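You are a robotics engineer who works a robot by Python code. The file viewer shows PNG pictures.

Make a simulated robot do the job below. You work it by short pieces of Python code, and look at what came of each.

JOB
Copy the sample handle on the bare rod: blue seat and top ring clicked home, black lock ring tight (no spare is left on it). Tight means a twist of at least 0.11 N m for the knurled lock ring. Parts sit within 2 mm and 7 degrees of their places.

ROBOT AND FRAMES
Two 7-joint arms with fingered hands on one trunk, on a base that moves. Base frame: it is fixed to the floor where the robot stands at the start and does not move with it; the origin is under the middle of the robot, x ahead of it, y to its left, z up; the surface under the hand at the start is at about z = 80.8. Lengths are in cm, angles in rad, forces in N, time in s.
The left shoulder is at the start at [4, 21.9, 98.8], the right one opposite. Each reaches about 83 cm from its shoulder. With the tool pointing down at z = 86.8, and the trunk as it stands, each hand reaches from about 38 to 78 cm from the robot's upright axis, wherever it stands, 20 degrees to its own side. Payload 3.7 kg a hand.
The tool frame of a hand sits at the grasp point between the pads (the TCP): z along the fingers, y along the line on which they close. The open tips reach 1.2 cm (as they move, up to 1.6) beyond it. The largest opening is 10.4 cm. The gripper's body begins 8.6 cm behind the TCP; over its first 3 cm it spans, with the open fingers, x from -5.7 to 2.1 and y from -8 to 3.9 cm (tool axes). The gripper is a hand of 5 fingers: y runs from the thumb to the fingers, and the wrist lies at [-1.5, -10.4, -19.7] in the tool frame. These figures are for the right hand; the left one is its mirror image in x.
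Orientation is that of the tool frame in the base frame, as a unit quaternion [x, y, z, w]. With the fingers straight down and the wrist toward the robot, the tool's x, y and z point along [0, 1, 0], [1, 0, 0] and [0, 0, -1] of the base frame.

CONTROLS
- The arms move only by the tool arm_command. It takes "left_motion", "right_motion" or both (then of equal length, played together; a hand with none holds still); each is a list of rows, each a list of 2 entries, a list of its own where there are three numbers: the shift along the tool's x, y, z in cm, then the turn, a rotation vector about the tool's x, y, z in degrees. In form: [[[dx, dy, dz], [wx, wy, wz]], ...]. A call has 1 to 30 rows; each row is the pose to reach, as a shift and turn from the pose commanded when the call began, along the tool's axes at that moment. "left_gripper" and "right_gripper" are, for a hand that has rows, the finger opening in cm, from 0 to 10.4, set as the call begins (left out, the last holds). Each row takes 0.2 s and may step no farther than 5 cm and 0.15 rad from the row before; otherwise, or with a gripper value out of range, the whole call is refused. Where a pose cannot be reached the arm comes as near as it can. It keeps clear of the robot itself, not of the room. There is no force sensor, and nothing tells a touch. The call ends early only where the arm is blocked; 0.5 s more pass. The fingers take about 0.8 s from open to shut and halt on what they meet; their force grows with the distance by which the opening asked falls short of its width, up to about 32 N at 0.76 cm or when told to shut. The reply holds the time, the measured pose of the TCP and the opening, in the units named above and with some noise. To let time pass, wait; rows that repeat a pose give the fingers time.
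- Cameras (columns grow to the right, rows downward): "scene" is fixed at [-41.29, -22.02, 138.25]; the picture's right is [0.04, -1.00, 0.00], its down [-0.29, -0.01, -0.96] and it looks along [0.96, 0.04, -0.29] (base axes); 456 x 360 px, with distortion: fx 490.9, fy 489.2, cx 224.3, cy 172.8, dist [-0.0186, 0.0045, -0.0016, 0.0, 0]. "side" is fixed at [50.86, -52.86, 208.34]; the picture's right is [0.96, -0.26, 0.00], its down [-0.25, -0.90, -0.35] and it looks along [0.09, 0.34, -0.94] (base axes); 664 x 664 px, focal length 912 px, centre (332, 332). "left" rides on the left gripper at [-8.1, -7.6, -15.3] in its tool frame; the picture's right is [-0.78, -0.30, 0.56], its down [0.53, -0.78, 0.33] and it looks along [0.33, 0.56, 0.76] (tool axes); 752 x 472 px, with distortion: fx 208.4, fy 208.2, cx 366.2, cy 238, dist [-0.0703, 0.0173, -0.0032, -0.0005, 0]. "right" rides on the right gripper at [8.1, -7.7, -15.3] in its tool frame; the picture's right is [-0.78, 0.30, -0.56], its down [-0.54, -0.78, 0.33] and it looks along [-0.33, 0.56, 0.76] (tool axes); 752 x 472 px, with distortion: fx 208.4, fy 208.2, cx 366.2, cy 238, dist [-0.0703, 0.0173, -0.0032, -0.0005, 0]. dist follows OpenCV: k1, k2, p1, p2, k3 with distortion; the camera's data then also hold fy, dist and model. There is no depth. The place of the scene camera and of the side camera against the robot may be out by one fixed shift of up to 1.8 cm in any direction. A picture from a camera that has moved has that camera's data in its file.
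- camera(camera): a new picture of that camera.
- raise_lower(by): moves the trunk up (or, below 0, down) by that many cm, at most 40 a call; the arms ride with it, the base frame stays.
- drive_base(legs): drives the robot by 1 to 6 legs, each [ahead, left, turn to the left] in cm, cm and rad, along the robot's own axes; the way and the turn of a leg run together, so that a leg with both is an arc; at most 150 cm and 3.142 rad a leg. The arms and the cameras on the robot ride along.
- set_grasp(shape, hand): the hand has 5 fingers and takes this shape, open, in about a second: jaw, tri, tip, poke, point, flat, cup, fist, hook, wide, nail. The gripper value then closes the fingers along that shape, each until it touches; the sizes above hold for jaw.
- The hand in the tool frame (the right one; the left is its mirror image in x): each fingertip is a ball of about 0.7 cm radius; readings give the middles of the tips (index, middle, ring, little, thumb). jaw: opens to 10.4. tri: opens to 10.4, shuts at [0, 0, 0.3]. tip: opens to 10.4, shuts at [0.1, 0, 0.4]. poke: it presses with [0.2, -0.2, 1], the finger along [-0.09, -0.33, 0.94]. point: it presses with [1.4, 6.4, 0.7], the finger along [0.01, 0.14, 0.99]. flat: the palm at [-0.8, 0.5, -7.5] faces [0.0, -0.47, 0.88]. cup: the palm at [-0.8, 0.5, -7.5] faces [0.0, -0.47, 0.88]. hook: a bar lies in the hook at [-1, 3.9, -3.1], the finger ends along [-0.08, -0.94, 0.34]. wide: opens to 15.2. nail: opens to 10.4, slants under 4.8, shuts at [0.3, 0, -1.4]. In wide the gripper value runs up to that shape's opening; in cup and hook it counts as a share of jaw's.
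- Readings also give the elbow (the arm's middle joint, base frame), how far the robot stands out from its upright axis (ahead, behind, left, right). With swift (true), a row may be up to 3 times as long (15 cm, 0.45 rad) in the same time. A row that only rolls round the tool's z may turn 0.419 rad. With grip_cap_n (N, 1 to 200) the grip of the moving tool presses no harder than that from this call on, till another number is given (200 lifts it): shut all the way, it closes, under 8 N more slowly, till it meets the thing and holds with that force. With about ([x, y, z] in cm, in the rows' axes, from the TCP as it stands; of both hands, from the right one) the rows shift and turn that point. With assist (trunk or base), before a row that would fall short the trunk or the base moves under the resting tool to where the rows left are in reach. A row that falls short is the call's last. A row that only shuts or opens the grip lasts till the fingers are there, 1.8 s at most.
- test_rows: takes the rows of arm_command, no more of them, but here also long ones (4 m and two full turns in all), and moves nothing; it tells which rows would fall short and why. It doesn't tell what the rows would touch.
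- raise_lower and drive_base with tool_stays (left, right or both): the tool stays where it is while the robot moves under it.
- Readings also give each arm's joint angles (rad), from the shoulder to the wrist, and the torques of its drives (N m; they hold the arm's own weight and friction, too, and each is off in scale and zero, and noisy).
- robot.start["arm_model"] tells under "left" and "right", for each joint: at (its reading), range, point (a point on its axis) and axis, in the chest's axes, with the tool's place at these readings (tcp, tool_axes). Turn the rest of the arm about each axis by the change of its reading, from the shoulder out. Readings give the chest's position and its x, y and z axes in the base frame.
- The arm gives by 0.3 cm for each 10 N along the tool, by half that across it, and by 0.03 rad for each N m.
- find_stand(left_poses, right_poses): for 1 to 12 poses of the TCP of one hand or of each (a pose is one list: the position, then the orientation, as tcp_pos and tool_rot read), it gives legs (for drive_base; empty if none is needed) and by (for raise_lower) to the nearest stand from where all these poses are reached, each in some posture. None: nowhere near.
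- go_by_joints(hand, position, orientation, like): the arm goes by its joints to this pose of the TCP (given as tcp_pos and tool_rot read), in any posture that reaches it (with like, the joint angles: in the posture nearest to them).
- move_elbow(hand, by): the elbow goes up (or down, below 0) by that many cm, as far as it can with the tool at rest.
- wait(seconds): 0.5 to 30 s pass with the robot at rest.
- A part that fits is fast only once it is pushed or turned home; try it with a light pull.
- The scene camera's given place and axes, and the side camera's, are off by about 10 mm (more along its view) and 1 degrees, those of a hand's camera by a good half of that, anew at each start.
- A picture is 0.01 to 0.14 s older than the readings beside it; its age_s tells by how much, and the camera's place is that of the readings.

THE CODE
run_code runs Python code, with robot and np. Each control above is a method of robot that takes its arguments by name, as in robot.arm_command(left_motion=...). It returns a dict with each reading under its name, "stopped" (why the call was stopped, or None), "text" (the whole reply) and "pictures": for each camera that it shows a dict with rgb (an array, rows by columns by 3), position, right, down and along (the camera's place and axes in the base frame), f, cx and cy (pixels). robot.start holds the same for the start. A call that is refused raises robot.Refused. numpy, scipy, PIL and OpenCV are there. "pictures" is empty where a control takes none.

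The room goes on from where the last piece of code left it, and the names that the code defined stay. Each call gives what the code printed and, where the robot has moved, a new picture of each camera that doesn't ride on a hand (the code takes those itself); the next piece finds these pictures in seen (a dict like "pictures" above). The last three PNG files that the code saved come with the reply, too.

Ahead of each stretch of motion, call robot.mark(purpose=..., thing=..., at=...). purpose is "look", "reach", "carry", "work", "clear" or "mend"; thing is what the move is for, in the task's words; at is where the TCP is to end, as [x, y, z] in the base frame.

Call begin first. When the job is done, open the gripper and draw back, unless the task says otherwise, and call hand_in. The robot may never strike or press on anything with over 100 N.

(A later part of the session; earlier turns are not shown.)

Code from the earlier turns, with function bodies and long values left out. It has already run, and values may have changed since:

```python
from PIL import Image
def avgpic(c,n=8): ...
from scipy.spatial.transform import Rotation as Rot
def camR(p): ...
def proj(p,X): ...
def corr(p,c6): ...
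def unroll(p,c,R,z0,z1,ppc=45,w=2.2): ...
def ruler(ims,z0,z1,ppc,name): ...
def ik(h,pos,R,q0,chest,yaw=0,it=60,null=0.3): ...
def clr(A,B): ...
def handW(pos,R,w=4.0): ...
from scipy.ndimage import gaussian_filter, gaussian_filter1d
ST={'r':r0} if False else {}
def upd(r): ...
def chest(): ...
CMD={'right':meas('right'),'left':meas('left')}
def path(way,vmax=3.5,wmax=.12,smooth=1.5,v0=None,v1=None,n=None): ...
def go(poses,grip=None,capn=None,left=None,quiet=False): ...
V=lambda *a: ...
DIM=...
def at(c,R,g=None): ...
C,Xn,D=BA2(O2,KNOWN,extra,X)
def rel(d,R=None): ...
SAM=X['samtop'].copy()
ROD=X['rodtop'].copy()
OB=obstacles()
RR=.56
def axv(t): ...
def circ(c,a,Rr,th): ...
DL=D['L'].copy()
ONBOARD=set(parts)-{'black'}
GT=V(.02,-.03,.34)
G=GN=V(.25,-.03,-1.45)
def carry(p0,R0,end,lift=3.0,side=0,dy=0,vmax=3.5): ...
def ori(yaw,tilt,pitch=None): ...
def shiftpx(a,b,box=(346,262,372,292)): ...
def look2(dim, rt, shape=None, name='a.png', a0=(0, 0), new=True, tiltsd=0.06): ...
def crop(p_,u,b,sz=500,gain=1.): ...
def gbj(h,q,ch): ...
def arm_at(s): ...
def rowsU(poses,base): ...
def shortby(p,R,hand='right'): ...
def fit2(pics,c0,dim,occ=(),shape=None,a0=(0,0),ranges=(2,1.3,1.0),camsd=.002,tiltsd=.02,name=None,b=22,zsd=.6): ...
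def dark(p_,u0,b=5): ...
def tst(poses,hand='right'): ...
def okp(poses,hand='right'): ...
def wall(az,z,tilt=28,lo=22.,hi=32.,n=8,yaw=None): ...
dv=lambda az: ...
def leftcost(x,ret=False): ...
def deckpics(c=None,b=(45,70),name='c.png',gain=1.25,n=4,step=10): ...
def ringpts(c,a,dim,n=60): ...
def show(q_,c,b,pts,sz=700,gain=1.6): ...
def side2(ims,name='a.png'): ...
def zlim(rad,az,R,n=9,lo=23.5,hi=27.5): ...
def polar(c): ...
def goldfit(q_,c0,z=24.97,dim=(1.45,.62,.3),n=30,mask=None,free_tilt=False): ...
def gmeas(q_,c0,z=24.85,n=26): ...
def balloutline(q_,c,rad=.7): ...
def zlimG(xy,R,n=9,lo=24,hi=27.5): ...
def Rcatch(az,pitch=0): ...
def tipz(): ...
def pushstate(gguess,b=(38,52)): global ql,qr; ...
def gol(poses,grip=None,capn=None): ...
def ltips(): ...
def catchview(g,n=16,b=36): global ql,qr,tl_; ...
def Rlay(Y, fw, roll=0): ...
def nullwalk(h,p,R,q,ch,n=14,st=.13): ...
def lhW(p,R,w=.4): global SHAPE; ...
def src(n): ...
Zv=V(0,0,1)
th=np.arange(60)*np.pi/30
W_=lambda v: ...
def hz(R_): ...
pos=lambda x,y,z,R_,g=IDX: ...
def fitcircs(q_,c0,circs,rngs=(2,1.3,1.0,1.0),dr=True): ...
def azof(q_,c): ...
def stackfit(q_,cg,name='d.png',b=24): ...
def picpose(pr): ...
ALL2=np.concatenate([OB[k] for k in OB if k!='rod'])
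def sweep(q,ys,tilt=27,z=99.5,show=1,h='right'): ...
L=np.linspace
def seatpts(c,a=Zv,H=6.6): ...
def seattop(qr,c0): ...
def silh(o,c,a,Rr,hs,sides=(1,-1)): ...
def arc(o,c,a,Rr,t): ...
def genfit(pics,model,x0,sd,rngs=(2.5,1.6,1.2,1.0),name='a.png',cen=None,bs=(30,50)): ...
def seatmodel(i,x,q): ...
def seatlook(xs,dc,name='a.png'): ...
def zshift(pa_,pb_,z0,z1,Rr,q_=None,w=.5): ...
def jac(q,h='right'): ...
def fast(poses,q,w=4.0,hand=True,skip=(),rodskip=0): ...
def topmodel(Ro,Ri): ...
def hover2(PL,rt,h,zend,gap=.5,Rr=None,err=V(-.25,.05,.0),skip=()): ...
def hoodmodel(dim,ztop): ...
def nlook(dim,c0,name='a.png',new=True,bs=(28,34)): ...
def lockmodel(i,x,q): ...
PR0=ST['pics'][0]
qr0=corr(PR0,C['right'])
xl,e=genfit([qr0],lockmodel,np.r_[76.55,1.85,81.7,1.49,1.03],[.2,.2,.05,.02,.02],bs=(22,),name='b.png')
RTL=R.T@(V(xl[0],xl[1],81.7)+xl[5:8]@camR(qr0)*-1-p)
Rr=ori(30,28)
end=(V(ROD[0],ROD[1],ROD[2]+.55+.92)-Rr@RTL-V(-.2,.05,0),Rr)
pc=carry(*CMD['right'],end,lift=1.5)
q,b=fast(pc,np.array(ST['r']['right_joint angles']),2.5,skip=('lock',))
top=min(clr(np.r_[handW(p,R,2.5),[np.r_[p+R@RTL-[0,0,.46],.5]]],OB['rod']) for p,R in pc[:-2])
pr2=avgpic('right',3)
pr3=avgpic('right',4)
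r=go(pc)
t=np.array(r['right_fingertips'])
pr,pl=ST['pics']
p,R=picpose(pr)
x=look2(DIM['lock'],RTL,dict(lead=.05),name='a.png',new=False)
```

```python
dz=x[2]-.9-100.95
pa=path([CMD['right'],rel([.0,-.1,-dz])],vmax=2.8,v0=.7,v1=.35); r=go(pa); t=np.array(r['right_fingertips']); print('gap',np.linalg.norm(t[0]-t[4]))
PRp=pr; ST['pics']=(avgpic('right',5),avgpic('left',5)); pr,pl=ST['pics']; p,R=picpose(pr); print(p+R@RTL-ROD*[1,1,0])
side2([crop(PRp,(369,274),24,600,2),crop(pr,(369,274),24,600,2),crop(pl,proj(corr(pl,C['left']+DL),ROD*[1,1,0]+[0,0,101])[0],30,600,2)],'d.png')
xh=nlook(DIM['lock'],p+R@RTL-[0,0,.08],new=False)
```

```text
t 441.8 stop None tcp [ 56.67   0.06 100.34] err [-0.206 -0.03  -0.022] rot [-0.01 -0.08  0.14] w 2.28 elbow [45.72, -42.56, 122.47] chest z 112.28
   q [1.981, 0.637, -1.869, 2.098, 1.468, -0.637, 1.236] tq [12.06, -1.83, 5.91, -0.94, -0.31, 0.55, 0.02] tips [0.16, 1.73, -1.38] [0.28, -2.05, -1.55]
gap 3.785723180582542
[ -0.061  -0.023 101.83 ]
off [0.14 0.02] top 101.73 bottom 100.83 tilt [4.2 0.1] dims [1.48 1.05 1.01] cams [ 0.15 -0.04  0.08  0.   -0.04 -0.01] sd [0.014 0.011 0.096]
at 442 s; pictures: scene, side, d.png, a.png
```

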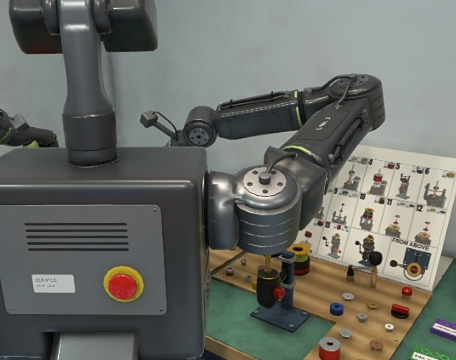

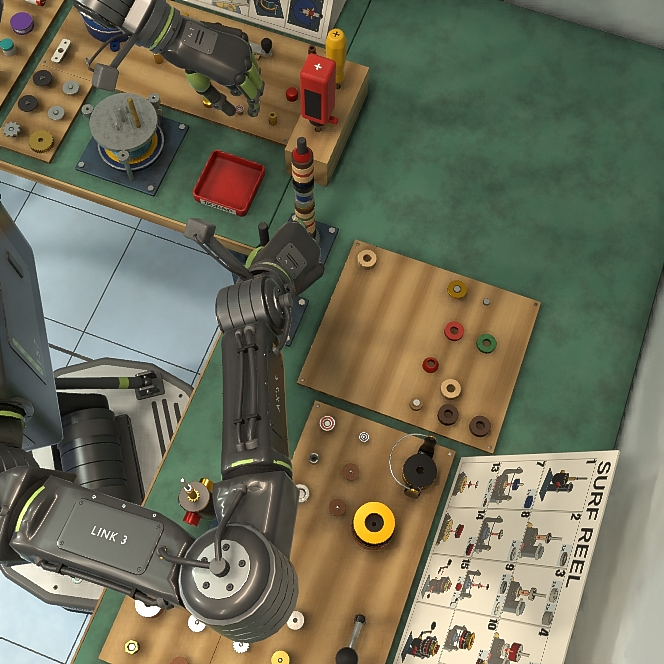

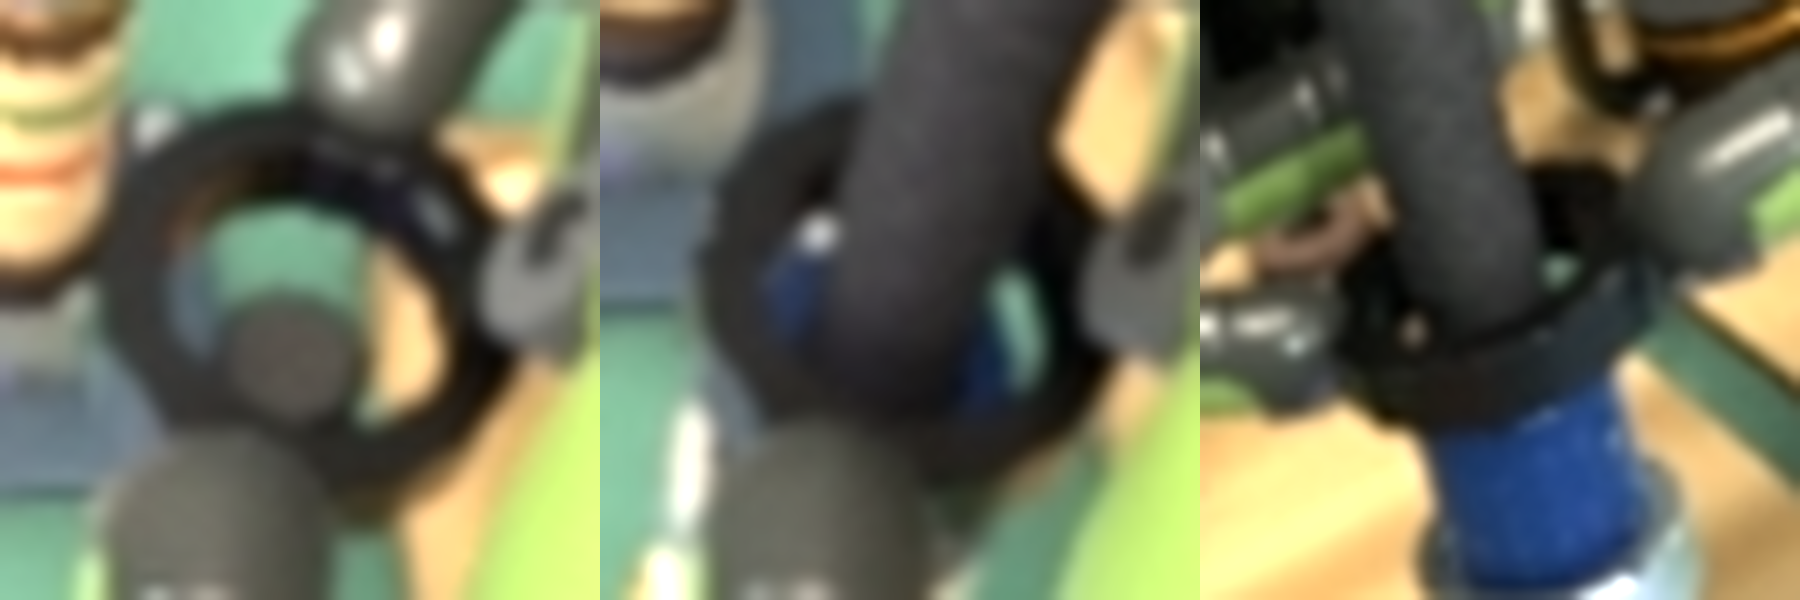

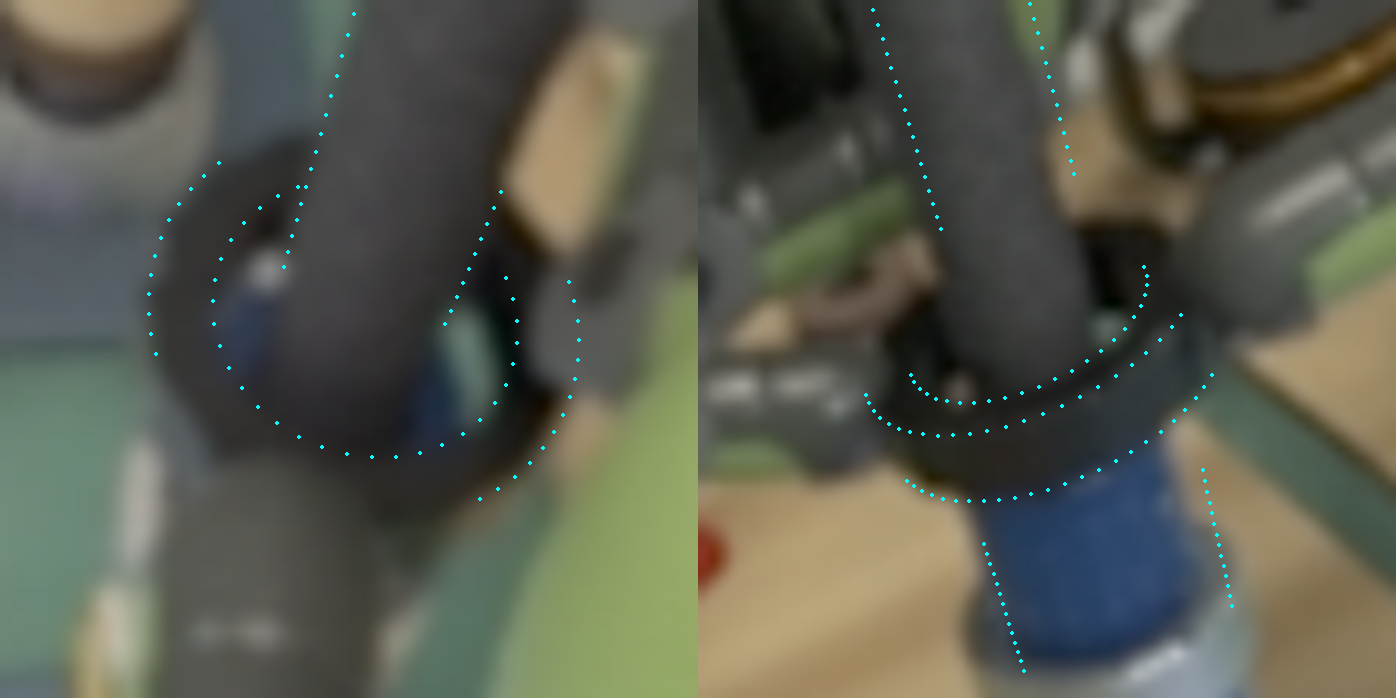

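```python
r0=ROD*[1,1,0]
def regmodel(i,x,q):
    o=q['position']
    return [silh(o,r0,Zv,RR+x[0],L(105.5,108.4,20)),silh(o,r0,Zv,RR+x[0],L(103,105.4,14),(1,)),arc(o,ROD,Zv,RR-.05,np.pi+L(-1.3,1.3,14)),silh(o,r0,Zv,x[1],L(98.9,99.9,12)),silh(o,r0,Zv,x[2],L(87.5,91.5,20))]
ql=corr(pl,C['left']+DL)
xr,e=genfit([ql],regmodel,np.r_[0,.96,1.43],[.01,.02,.03],rngs=(3.5,2.5,1.5,1.1),cen=r0+[0,0,102],bs=(80,),name='b.png'); print(xr,e)
QLF=corr(ql,np.r_[xr[3:6],0,0,0])
def fixL(pl): q=dict(QLF); q['rgb']=pl['rgb']; return q
```

```text
[ 0.014  0.948  1.458  0.105 -0.153 -0.134] [0.005 0.007 0.012 0.042 0.053 0.066]
at 442 s; pictures: b.png
```

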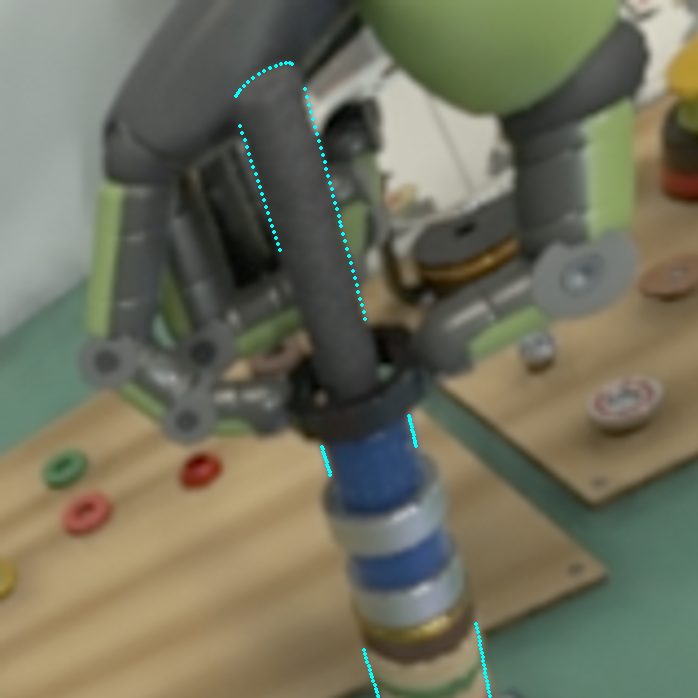

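```python
def lock2model(i,x,q):
    c=x[:3]; a=axv(x[3:5]); o=q['position']; ro,ri,h=x[5:8]
    if i==0: return [arc(o,c,a,ro,np.r_[L(1.9,2.6,8),L(-2.6,-.9,16)]),arc(o,c-h*a,a,ri,np.r_[L(1.3,2.3,10),L(-2.4,-1.6,8)]),arc(o,c,a,ri,np.r_[L(.5,1.2,8),L(-1.5,-.9,6)]),silh(o,r0,Zv,RR,L(c[2]+1,c[2]+5,20),(-1,)),silh(o,r0,Zv,RR,L(c[2]+1.6,c[2]+2.6,6),(1,))]
    return [arc(o,c,a,ro,np.r_[L(1.9,2.6,8),L(-2.6,-2.0,8)]),arc(o,c-h*a,a,ro,L(-1.25,1.25,30)),silh(o,r0,Zv,RR+.014,L(c[2]+2.5,c[2]+6,20),(1,)),silh(o,r0,Zv,.95,L(98.9,99.7,8))]
qr=corr(pr,C['right'])
xh,e=genfit([qr,fixL(pl)],lock2model,np.r_[p+R@RTL-[0,0,.08],0,0,1.48,1.04,.88],[.25,.25,.3,.06,.06,.02,.02,.05],cen=r0+[0,0,101.2],bs=(26,30))
print('off',np.round(xh[:2]-ROD[:2],3),'top %.2f bottom %.2f'%(xh[2],xh[2]-xh[7]),'tilt',np.round(np.degrees(xh[3:5]),1),'dims',np.round(xh[5:8],2),'cams',np.round(xh[8:],2),'sd',np.round(e[:5],3))
```

```text
off [ 0.013 -0.07 ] top 101.77 bottom 100.88 tilt [1.  0.9] dims [1.47 1.03 0.88] cams [ 0.13  0.05  0.   -0.01 -0.   -0.01] sd [0.013 0.012 0.095 0.013 0.011]
at 442 s; pictures: a.png
```

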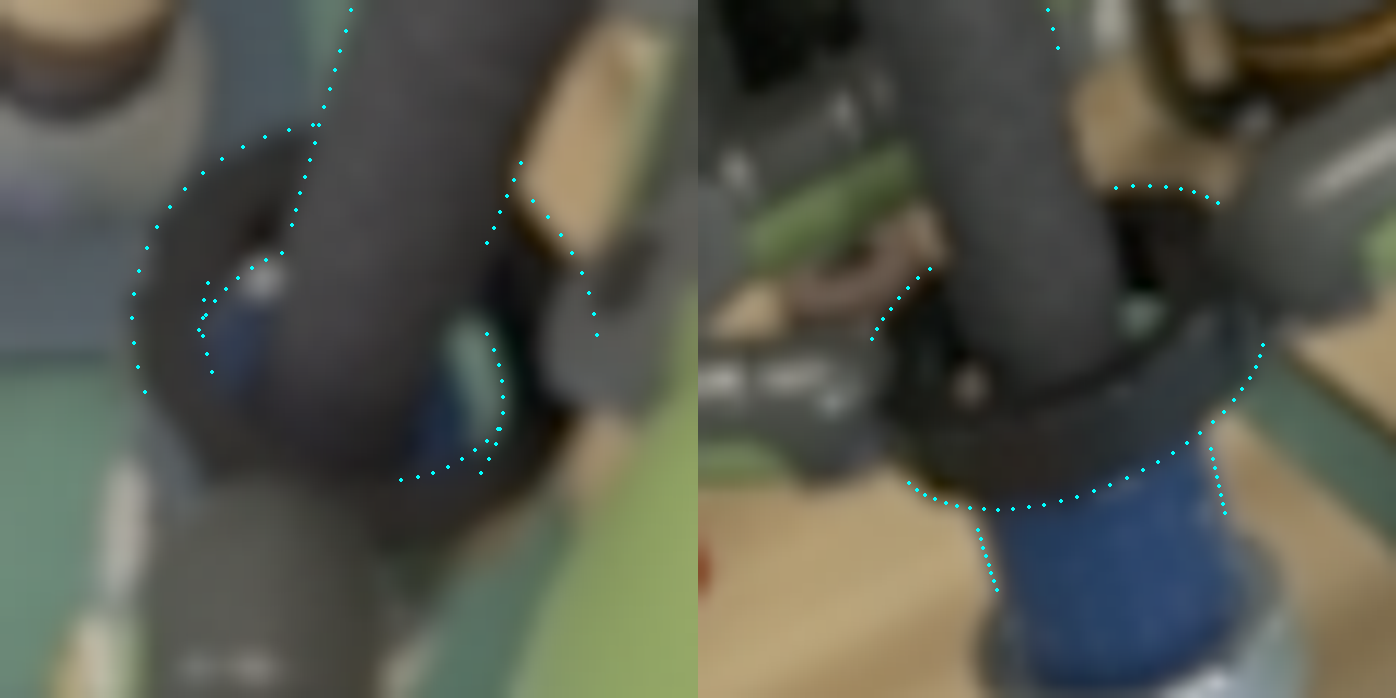

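```python
d=V(-.02,.07,0)
r=go([rel(d+[0,0,-.25]),rel(d+[0,0,-.5]),rel(d+[0,0,-.8]),rel(d+[0,0,-1.1])])
def lockview(name='d.png',zc=100,prev=None,n=5):
    old=ST['pics']; ST['pics']=(avgpic('right',n),avgpic('left',n)); pr,pl=ST['pics']; u=proj(QLF,r0+[0,0,zc])[0]
    side2([crop(pr,(369,274),26,600,2),crop(old[1],u,32,600,2),crop(pl,u,32,600,2)],name)
    return pr,pl
def lockz(pl,z0=97.0,z1=102.0,w=.45):
    # height of the lock ring's lower near edge: bright below, dark above
    A=unroll(fixL(pl),ROD,1.47,z0,z1,50,w).mean(1); b=A[:,2]; zs=z1-np.arange(len(b))/50
    g=gaussian_filter1d(np.gradient(b),2); i=np.argmax(g[5:-5])+5; return round(float(zs[i]),2)
old=ST['pics'][1]; pr,pl=lockview(); print(lockz(old,98.5),lockz(pl,98.5))
```

```text
t 443.1 stop None tcp [56.71  0.24 99.26] err [-0.146  0.08  -0.002] rot [-0.01 -0.08  0.14] w 2.28 elbow [46.13, -41.9, 122.61] chest z 112.51
   q [1.97, 0.63, -1.899, 2.101, 1.424, -0.611, 1.262] tq [12.57, -0.78, 6.08, -0.43, -0.33, 0.61, 0.01] tips [0.16, 1.73, -1.38] [0.24, -2.15, -1.52]
100.94 99.88
at 443 s; pictures: scene, side, d.png
```

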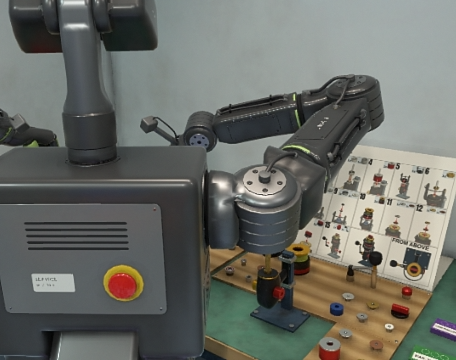

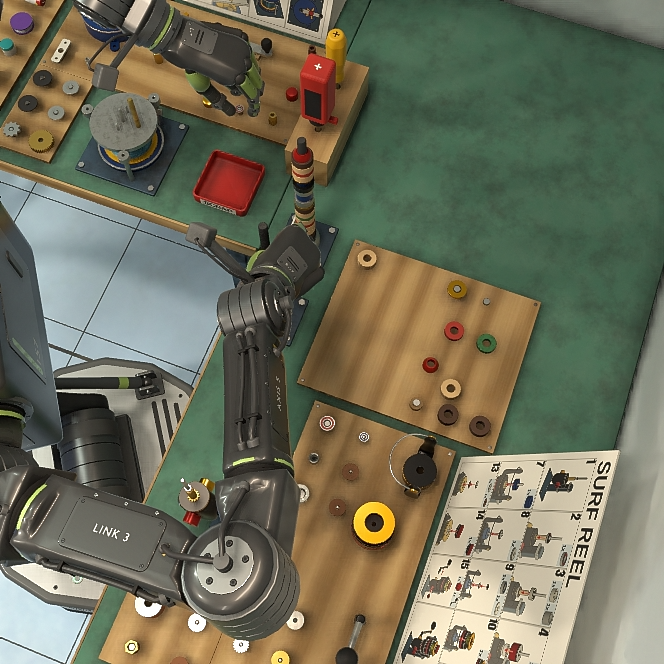

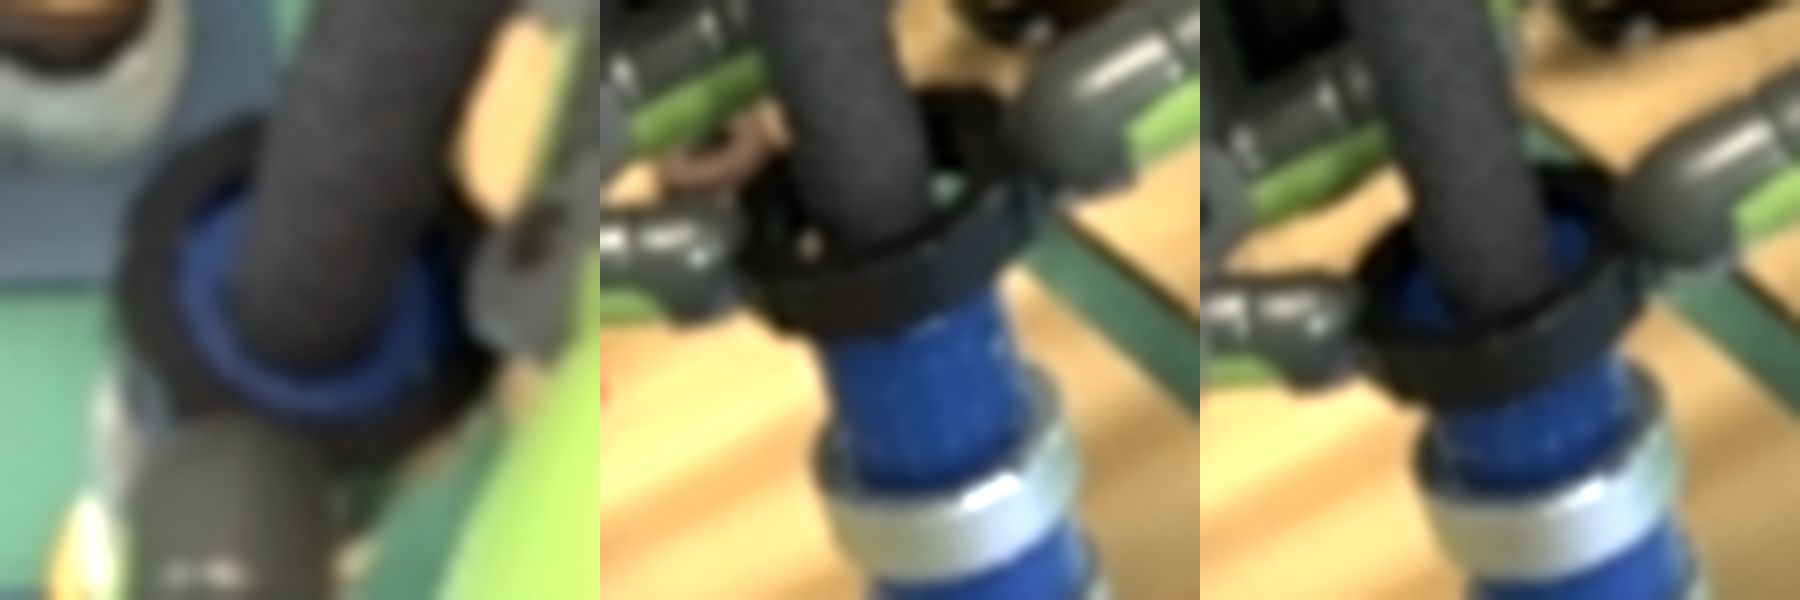

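```python
r=go([rel([0,0,-.35]),rel([0,0,-.75]),rel([0,0,-1.1]),rel([0,0,-1.4])])
pr,pl=lockview(zc=99.3); print(lockz(pl,97.9))
```

```text
t 444.4 stop None tcp [56.66  0.25 97.77] err [-0.196  0.09  -0.092] rot [-0.13 -0.3   0.17] w 2.4 elbow [45.96, -42.32, 121.28] chest z 112.51
   q [1.939, 0.628, -1.911, 2.108, 1.36, -0.6, 1.295] tq [11.45, -0.67, 5.49, -0.23, -0.32, 0.34, -0.03] tips [0.2, 1.82, -1.37] [0.33, -2.12, -1.52]
98.22
at 444 s; pictures: scene, side, d.png
```

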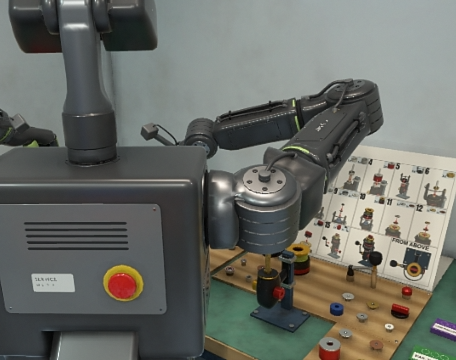

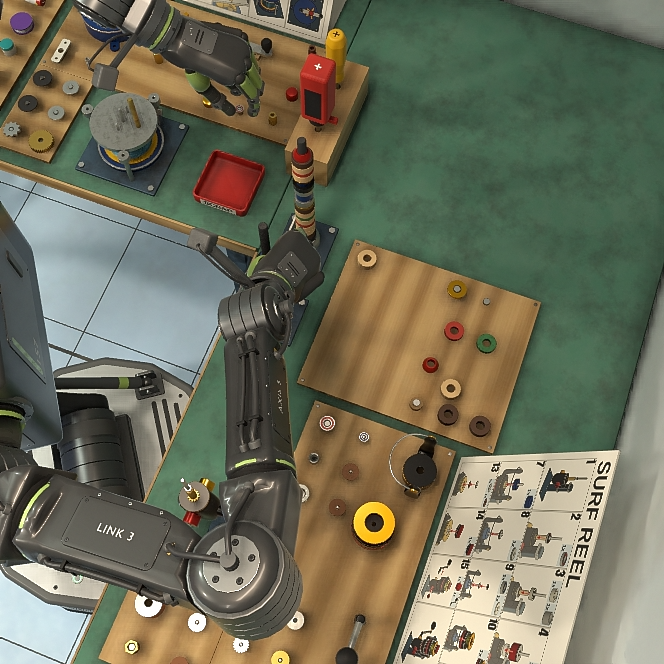

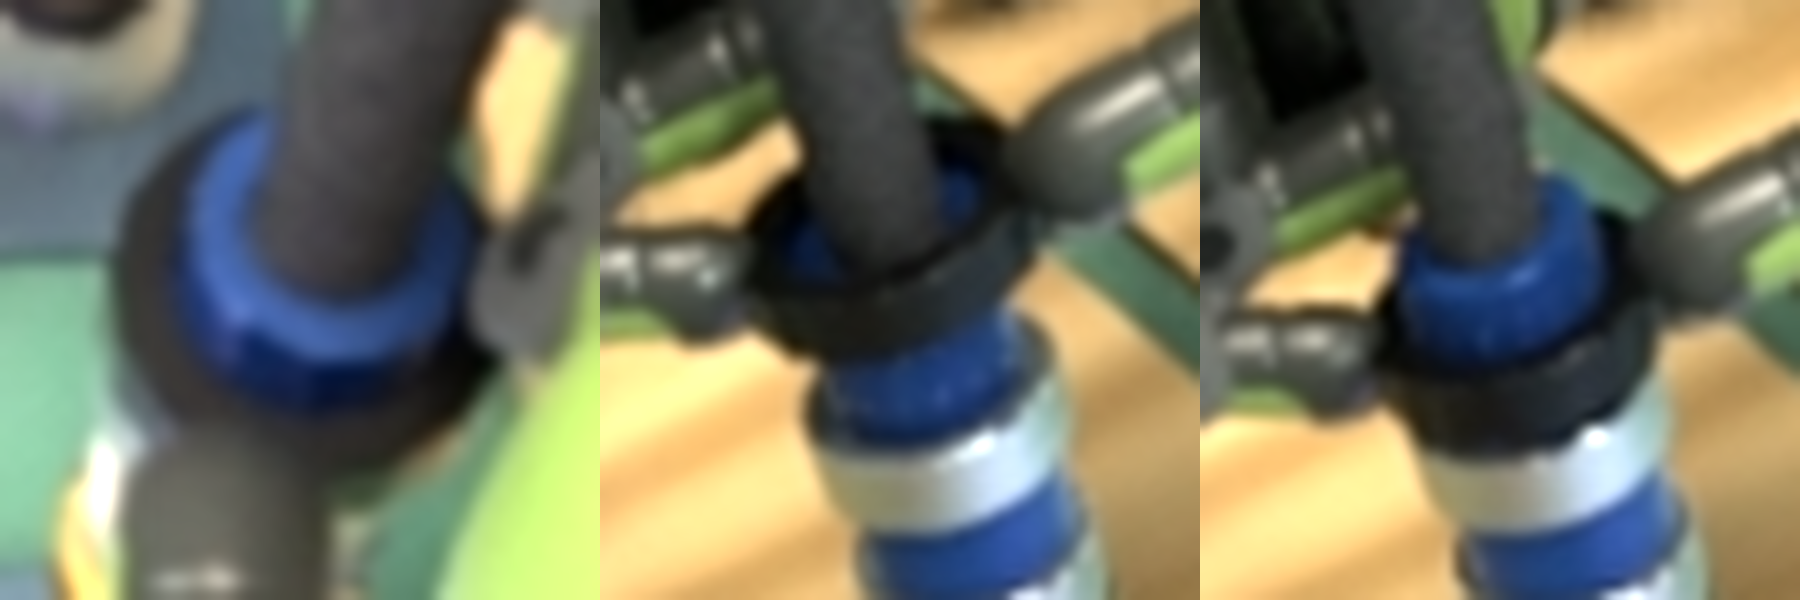

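```python
ql=fixL(pl)
ruler([unroll(ql,ROD,1.47,95,102,90)*1.8,unroll(ql,ROD,1.0,95,102,90)*1.8,unroll(ql,V(*SAM[:2],0),1.47,95,102,90)*1.8,unroll(ql,V(*SAM[:2],0),1.0,95,102,90)*1.8],95,102,90,'b.png')
def locktop(pl,z0=98.3,z1=100.2,w=.35):
    A=unroll(fixL(pl),ROD,1.0,z0,z1,100,w).mean(1); b=A[:,2]-A[:,0]; zs=z1-np.arange(len(b))/100
    g=-gaussian_filter1d(np.gradient(b),5); i=np.argmax(g[8:-8])+8; return round(float(zs[i]),2)
print(locktop(pl)); p,R=picpose(pr); print(p+R@RTL)
```

```text
99.43
[56.873 -0.278 99.465]
at 444 s; pictures: b.png
```

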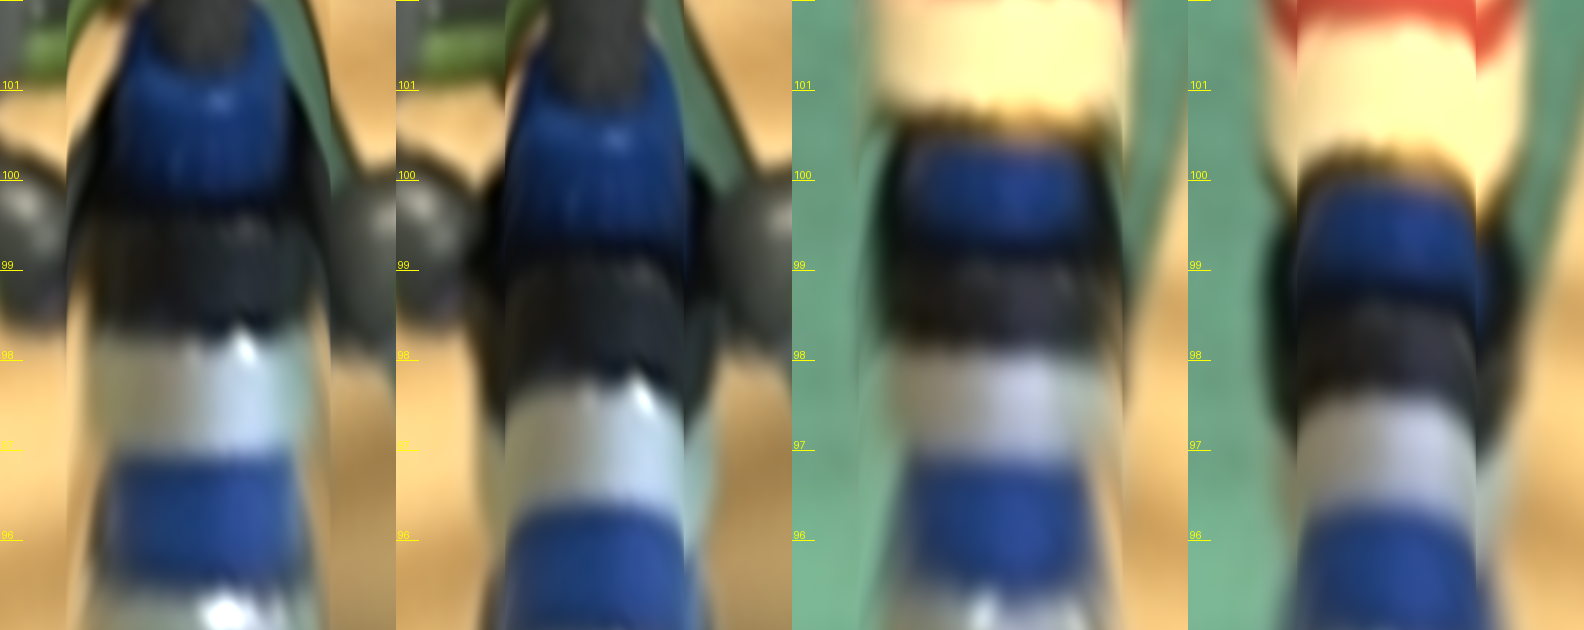

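```python
def Rz(a): return Rot.from_euler('z',a,degrees=True).as_matrix()
def turn(pose,cen,ang,dz=0,step=8.3,dzprof=None):
    p0,R0=pose; n=int(np.ceil(abs(ang)/step))+1
    w=np.ones(n); w[0]=.55; w[-1]=.45; s=np.cumsum(w)/w.sum()
    zz=s if dzprof is None else np.interp(s,*dzprof)
    return [(np.r_[cen[:2],0]+Rz(ang*t)@(p0-np.r_[cen[:2],0])+[0,0,dz*z],Rz(ang*t)@R0) for t,z in zip(s,zz)]
p0,R0=CMD['right']; CEN=p0+R0@RTL; print(CEN-ROD)
P=turn(CMD['right'],CEN,-66,-.45,dzprof=([0,.4,1],[0,.7,1]))
q,b=fast(P,np.array(ST['r']['right_joint angles']),2.5,hand=False); print(len(P),b,np.round(q,2)); assert b['er']<.2 and b['mg']>.08
robot.mark(purpose='work',thing='black lock ring',at=np.round(P[-1][0],1).tolist())
r=go(P,capn=8); YAW=30-66
pr,pl=lockview(zc=99.3); print(locktop(pl))
```

```text
[ 0.18  -0.08  -9.357]
9 {'arm': 9.9, 'rod': 99.0, 'hand': 99.0, 'part': 99.0, 'mg': 0.2, 'q6': 0.64, 'er': 0.0, 'ez': 122.5} [ 1.9   0.2  -1.79  2.19  1.06 -1.64  2.81]
t 446.7 stop None tcp [57.19  0.08 97.69] err [-0.165 -0.01   0.278] rot [ 0.27 -0.59  0.16] w 2.28 elbow [50.46, -29.4, 122.54] chest z 112.23
   q [1.915, 0.204, -1.772, 2.215, 1.061, -1.656, 2.82] tq [10.96, -0.6, 4.24, -0.23, -0.1, -0.33, -0.08] tips [0.21, 1.69, -1.24] [0.27, -2.01, -1.45]
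99.37
at 447 s; pictures: scene, side, d.png
```

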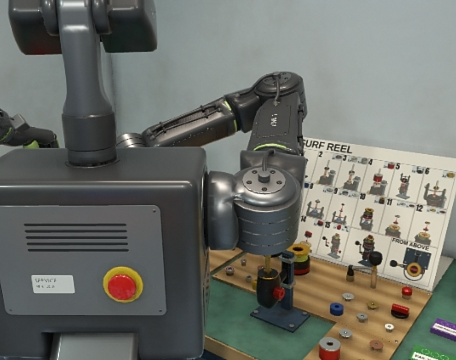

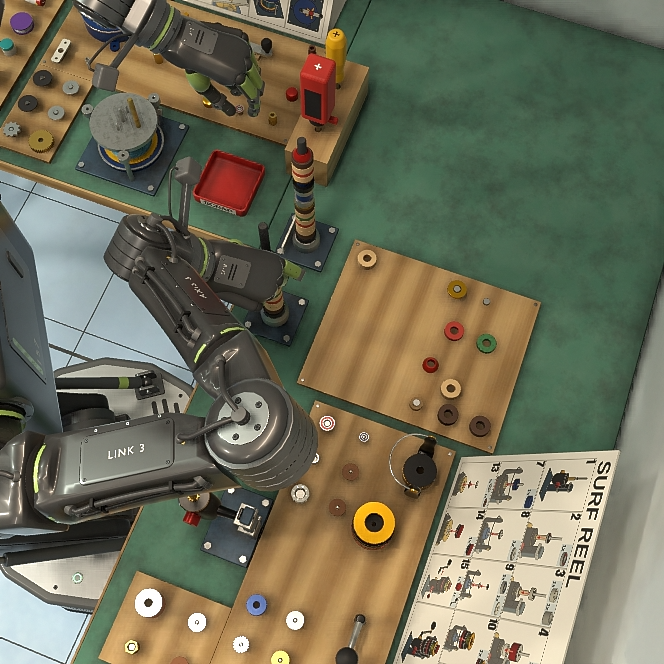

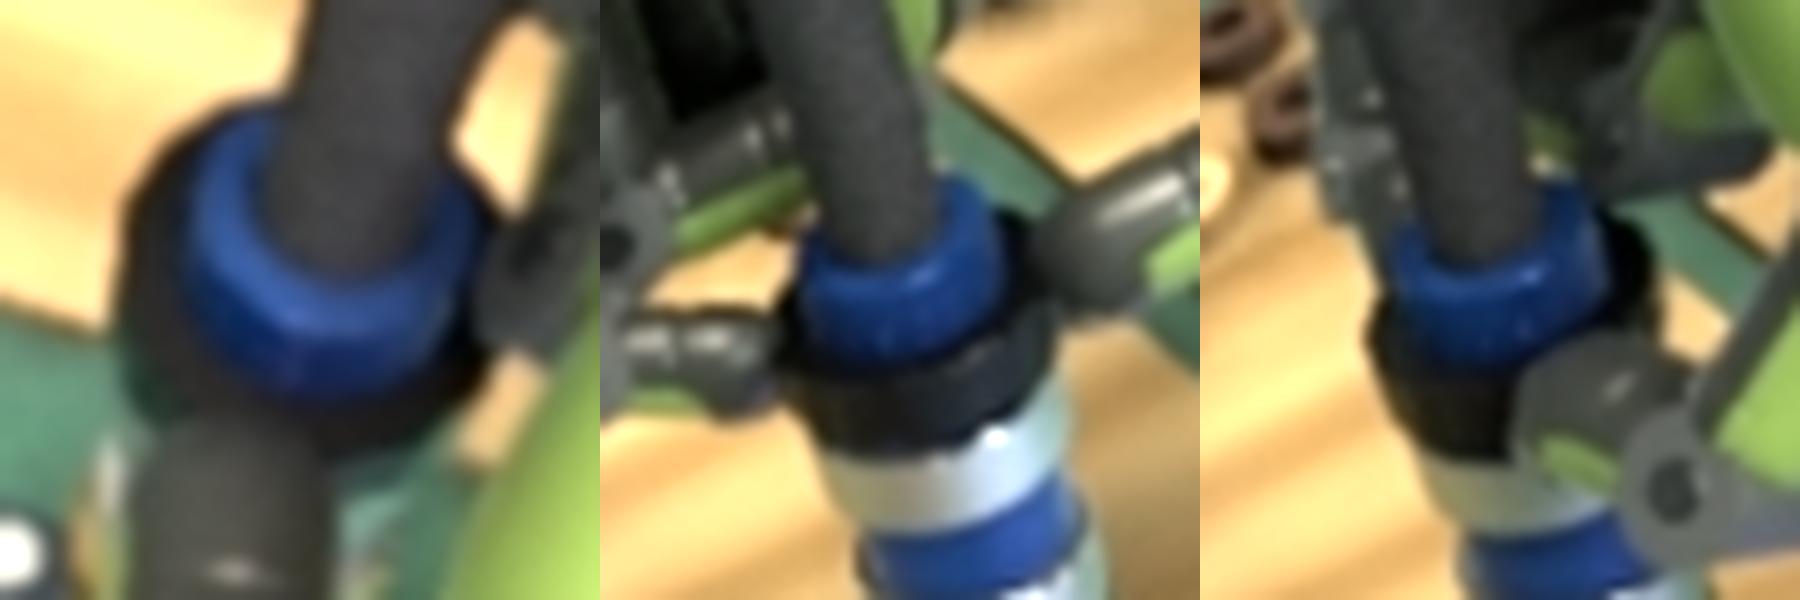

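```python
GL_=V(.22,-.05,-1.40); CX=V(ROD[0]+.17,ROD[1]-.05,0); TL_=33
lp=lambda Y,z,t=TL_: at(CX+[0,0,z],ori(Y,t),GL_)
def ease(n):
    w=np.ones(n); w[0]=.55; w[-1]=.45; return np.cumsum(w)/w.sum()
def sweepP(Y0,Y1,z0,z1,t0=TL_,step=8.2):
    n=int(np.ceil(abs(Y1-Y0)/step))+1
    return [lp(Y0+(Y1-Y0)*s,z0+(z1-z0)*s,t0+(TL_-t0)*s) for s in ease(n)]
q0=np.array(ST['r']['right_joint angles']); zc=(CMD['right'][0]+CMD['right'][1]@GL_)[2]; print(zc,CMD['right'][0]+CMD['right'][1]@GL_-CX)
q=q0
for k in range(5):
    Pb=sweepP(-36,100,98.9,98.85,28 if k==0 else 33); q,b=fast(Pb,q,3.8,hand=False); hc=min(clr(handW(*pp_,3.8),ALL2) for pp_ in Pb)
    print(len(Pb),b,np.round(q,2),'hand %.1f'%hc)
    Pf=sweepP(100,-36,98.85,98.7); q,b=fast(Pf,q,2.5,hand=False); print('  ',b,np.round(q,2))
print(clr(handW(*lp(0,98.3),2.6)[12:],OB['rod']))
```

```text
98.75156996111649 [ 0.001 -0.026 98.752]
18 {'arm': 4.6, 'rod': 99.0, 'hand': 99.0, 'part': 99.0, 'mg': 0.23, 'q6': 0.51, 'er': 0.0, 'ez': 112.4} [ 1.57  0.27 -1.54  1.24  2.39 -1.47 -0.61] hand 5.0
   {'arm': 4.9, 'rod': 99.0, 'hand': 99.0, 'part': 99.0, 'mg': 0.09, 'q6': 0.36, 'er': 0.0, 'ez': 123.0} [ 1.93  0.22 -1.83  2.25  0.99 -1.6   2.91]
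18 {'arm': 5.1, 'rod': 99.0, 'hand': 99.0, 'part': 99.0, 'mg': 0.16, 'q6': 0.29, 'er': 0.0, 'ez': 113.1} [ 1.6   0.27 -1.58  1.24  2.43 -1.45 -0.63] hand 5.0
   {'arm': 5.3, 'rod': 99.0, 'hand': 99.0, 'part': 99.0, 'mg': 0.06, 'q6': 0.21, 'er': 0.4, 'ez': 124.4} [ 1.98  0.2  -1.87  2.25  1.01 -1.55  2.94]
18 {'arm': 5.2, 'rod': 99.0, 'hand': 99.0, 'part': 99.0, 'mg': 0.13, 'q6': 0.18, 'er': 0.2, 'ez': 113.3} [ 1.6   0.27 -1.6   1.24  2.44 -1.45 -0.64] hand 5.0
   {'arm': 5.4, 'rod': 99.0, 'hand': 99.0, 'part': 99.0, 'mg': 0.06, 'q6': 0.17, 'er': 1.5, 'ez': 124.5} [ 1.99  0.2  -1.87  2.25  1.01 -1.55  2.94]
18 {'arm': 5.2, 'rod': 99.0, 'hand': 99.0, 'part': 99.0, 'mg': 0.13, 'q6': 0.18, 'er': 0.2, 'ez': 113.3} [ 1.6   0.27 -1.6   1.24  2.44 -1.45 -0.64] hand 5.0
   {'arm': 5.4, 'rod': 99.0, 'hand': 99.0, 'part': 99.0, 'mg': 0.06, 'q6': 0.17, 'er': 1.6, 'ez': 124.5} [ 1.99  0.2  -1.87  2.25  1.01 -1.55  2.94]
18 {'arm': 5.2, 'rod': 99.0, 'hand': 99.0, 'part': 99.0, 'mg': 0.13, 'q6': 0.18, 'er': 0.2, 'ez': 113.3} [ 1.6   0.27 -1.6   1.24  2.44 -1.45 -0.64] hand 5.0
   {'arm': 5.4, 'rod': 99.0, 'hand': 99.0, 'part': 99.0, 'mg': 0.06, 'q6': 0.17, 'er': 1.6, 'ez': 124.5} [ 1.99  0.2  -1.87  2.25  1.01 -1.55  2.94]
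0.016242064114465826
at 447 s; pictures: none, as the robot has not moved
```

```python
SHAPE='tip'; G=GT; GL_=V(.05,-.08,.35)
for TL_ in (26,24):
    lp=lambda Y,z,t=None: at(CX+[0,0,z],ori(Y,TL_ if t is None else t),GL_)
    def sweepP(Y0,Y1,z0,z1,step=8.2):
        n=int(np.ceil(abs(Y1-Y0)/step))+1
        return [lp(Y0+(Y1-Y0)*s,z0+(z1-z0)*s) for s in ease(n)]
    q=q0
    for pp_ in path([CMD['right'],lp(-36,98.9)],vmax=.5): q,e,mg,el=ik('right',*pp_,q,chest(),it=6,null=0)
    for k in range(4):
        Pb=sweepP(-36,99,98.9,98.85); q,b=fast(Pb,q,3.8,hand=False); hc=min(clr(handW(*pp_,3.8),ALL2) for pp_ in Pb)
        if k in(0,3): print(TL_,len(Pb),b,np.round(q,2),'hand %.1f'%hc)
        Pf=sweepP(99,-36,98.85,98.7); q,b=fast(Pf,q,2.5,hand=False)
        if k in(0,3): print('  ',b,np.round(q,2))
    H=handW(*lp(0,98.3),2.6); d_=np.linalg.norm(H[:,:2]-CX[:2],axis=1)-H[:,3]; print('rod clearance above the seat %.2f'%(d_[(H[:,2]>100.5)&(H[:,2]<110)].min()-.56))
```

```text
26 18 {'arm': 5.3, 'rod': 99.0, 'hand': 99.0, 'part': 99.0, 'mg': 0.25, 'q6': 0.68, 'er': 0.0, 'ez': 113.4} [ 1.6   0.31 -1.49  1.32  2.31 -1.42 -0.59] hand 5.0
   {'arm': 5.6, 'rod': 99.0, 'hand': 99.0, 'part': 99.0, 'mg': 0.2, 'q6': 0.62, 'er': 0.0, 'ez': 126.4} [ 2.05  0.2  -1.83  2.19  1.19 -1.55  2.8 ]
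26 18 {'arm': 6.6, 'rod': 99.0, 'hand': 99.0, 'part': 99.0, 'mg': 0.2, 'q6': 0.32, 'er': 0.0, 'ez': 115.6} [ 1.68  0.31 -1.62  1.32  2.42 -1.36 -0.65] hand 5.0
   {'arm': 6.8, 'rod': 99.0, 'hand': 99.0, 'part': 99.0, 'mg': 0.11, 'q6': 0.26, 'er': 0.2, 'ez': 132.9} [ 2.3   0.11 -2.03  2.19  1.3  -1.28  2.89]
rod clearance above the seat 0.94
24 18 {'arm': 5.5, 'rod': 99.0, 'hand': 99.0, 'part': 99.0, 'mg': 0.26, 'q6': 0.72, 'er': 0.0, 'ez': 113.5} [ 1.6   0.32 -1.48  1.35  2.28 -1.39 -0.58] hand 5.0
   {'arm': 5.7, 'rod': 99.0, 'hand': 99.0, 'part': 99.0, 'mg': 0.24, 'q6': 0.66, 'er': 0.0, 'ez': 126.6} [ 2.05  0.19 -1.82  2.17  1.23 -1.56  2.76]
24 18 {'arm': 6.8, 'rod': 99.0, 'hand': 99.0, 'part': 99.0, 'mg': 0.24, 'q6': 0.39, 'er': 0.0, 'ez': 115.9} [ 1.69  0.32 -1.62  1.35  2.4  -1.33 -0.64] hand 5.0
   {'arm': 7.1, 'rod': 99.0, 'hand': 99.0, 'part': 99.0, 'mg': 0.15, 'q6': 0.31, 'er': 0.0, 'ez': 133.7} [ 2.34  0.08 -2.04  2.17  1.36 -1.25  2.85]
rod clearance above the seat 0.85
at 447 s; pictures: none, as the robot has not moved
```

```python
SHAPE='nail'; G=GN
go([rel([0,0,.25]),rel([0,0,.5])],grip=4.0,capn=30,quiet=True)
r=upd(robot.set_grasp(shape='tip',hand='right')); SHAPE='tip'; G=GT; TL_=24
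p0,R0=CMD['right']; g0=p0+R0@GL_; print(g0-CX,r['right_gripper_width'])
n=18; P=[]
for i,s in enumerate(ease(n)):
    f=min(1,(i+1)/2.5); c=g0+(CX+[0,0,98.9]-g0)*f; P.append(at(c,ori(-36+135*s,28-4*min(1,s*2)),GL_))
q,b=fast(P,np.array(r['right_joint angles']),3.9,hand=False); print(b); assert b['er']<.2 and b['arm']>3
r=go(P,grip=3.9); YAW=99
pr,pl=lockview(zc=99.3); print(locktop(pl)); p,R=picpose(pr); print(p+R@GL_-r0)
qr=corr(pr,C['right']); Image.fromarray(show(qr,r0+[0,0,99.3],30,np.r_[ringpts(r0+[0,0,99.37],Zv,DIM['lock']),circ(r0+[0,0,100.5],Zv,.95,th)],700,1.8)).save('b.png')
```

```text
[ 0.371  0.535 97.627] 9.28
{'arm': 5.6, 'rod': 99.0, 'hand': 99.0, 'part': 99.0, 'mg': 0.24, 'q6': 0.69, 'er': 0.0, 'ez': 113.8}
t 452.7 stop None tcp [57.02 -0.13 99.19] err [-0.195 -0.009 -0.009] rot [ 0.15  0.1  -0.  ] w 3.95 elbow [51.13, -33.54, 113.36] chest z 112.36
   q [1.599, 0.33, -1.47, 1.377, 2.272, -1.386, -0.565] tq [15.48, -0.15, 6.44, 0.78, 0.82, 0.17, -0.02] tips [0.01, 2.57, 0.32] [0.05, -2.79, 0.26]
99.42
[-0.079 -0.053 98.796]
at 453 s; pictures: scene, side, d.png, a.png, b.png
```

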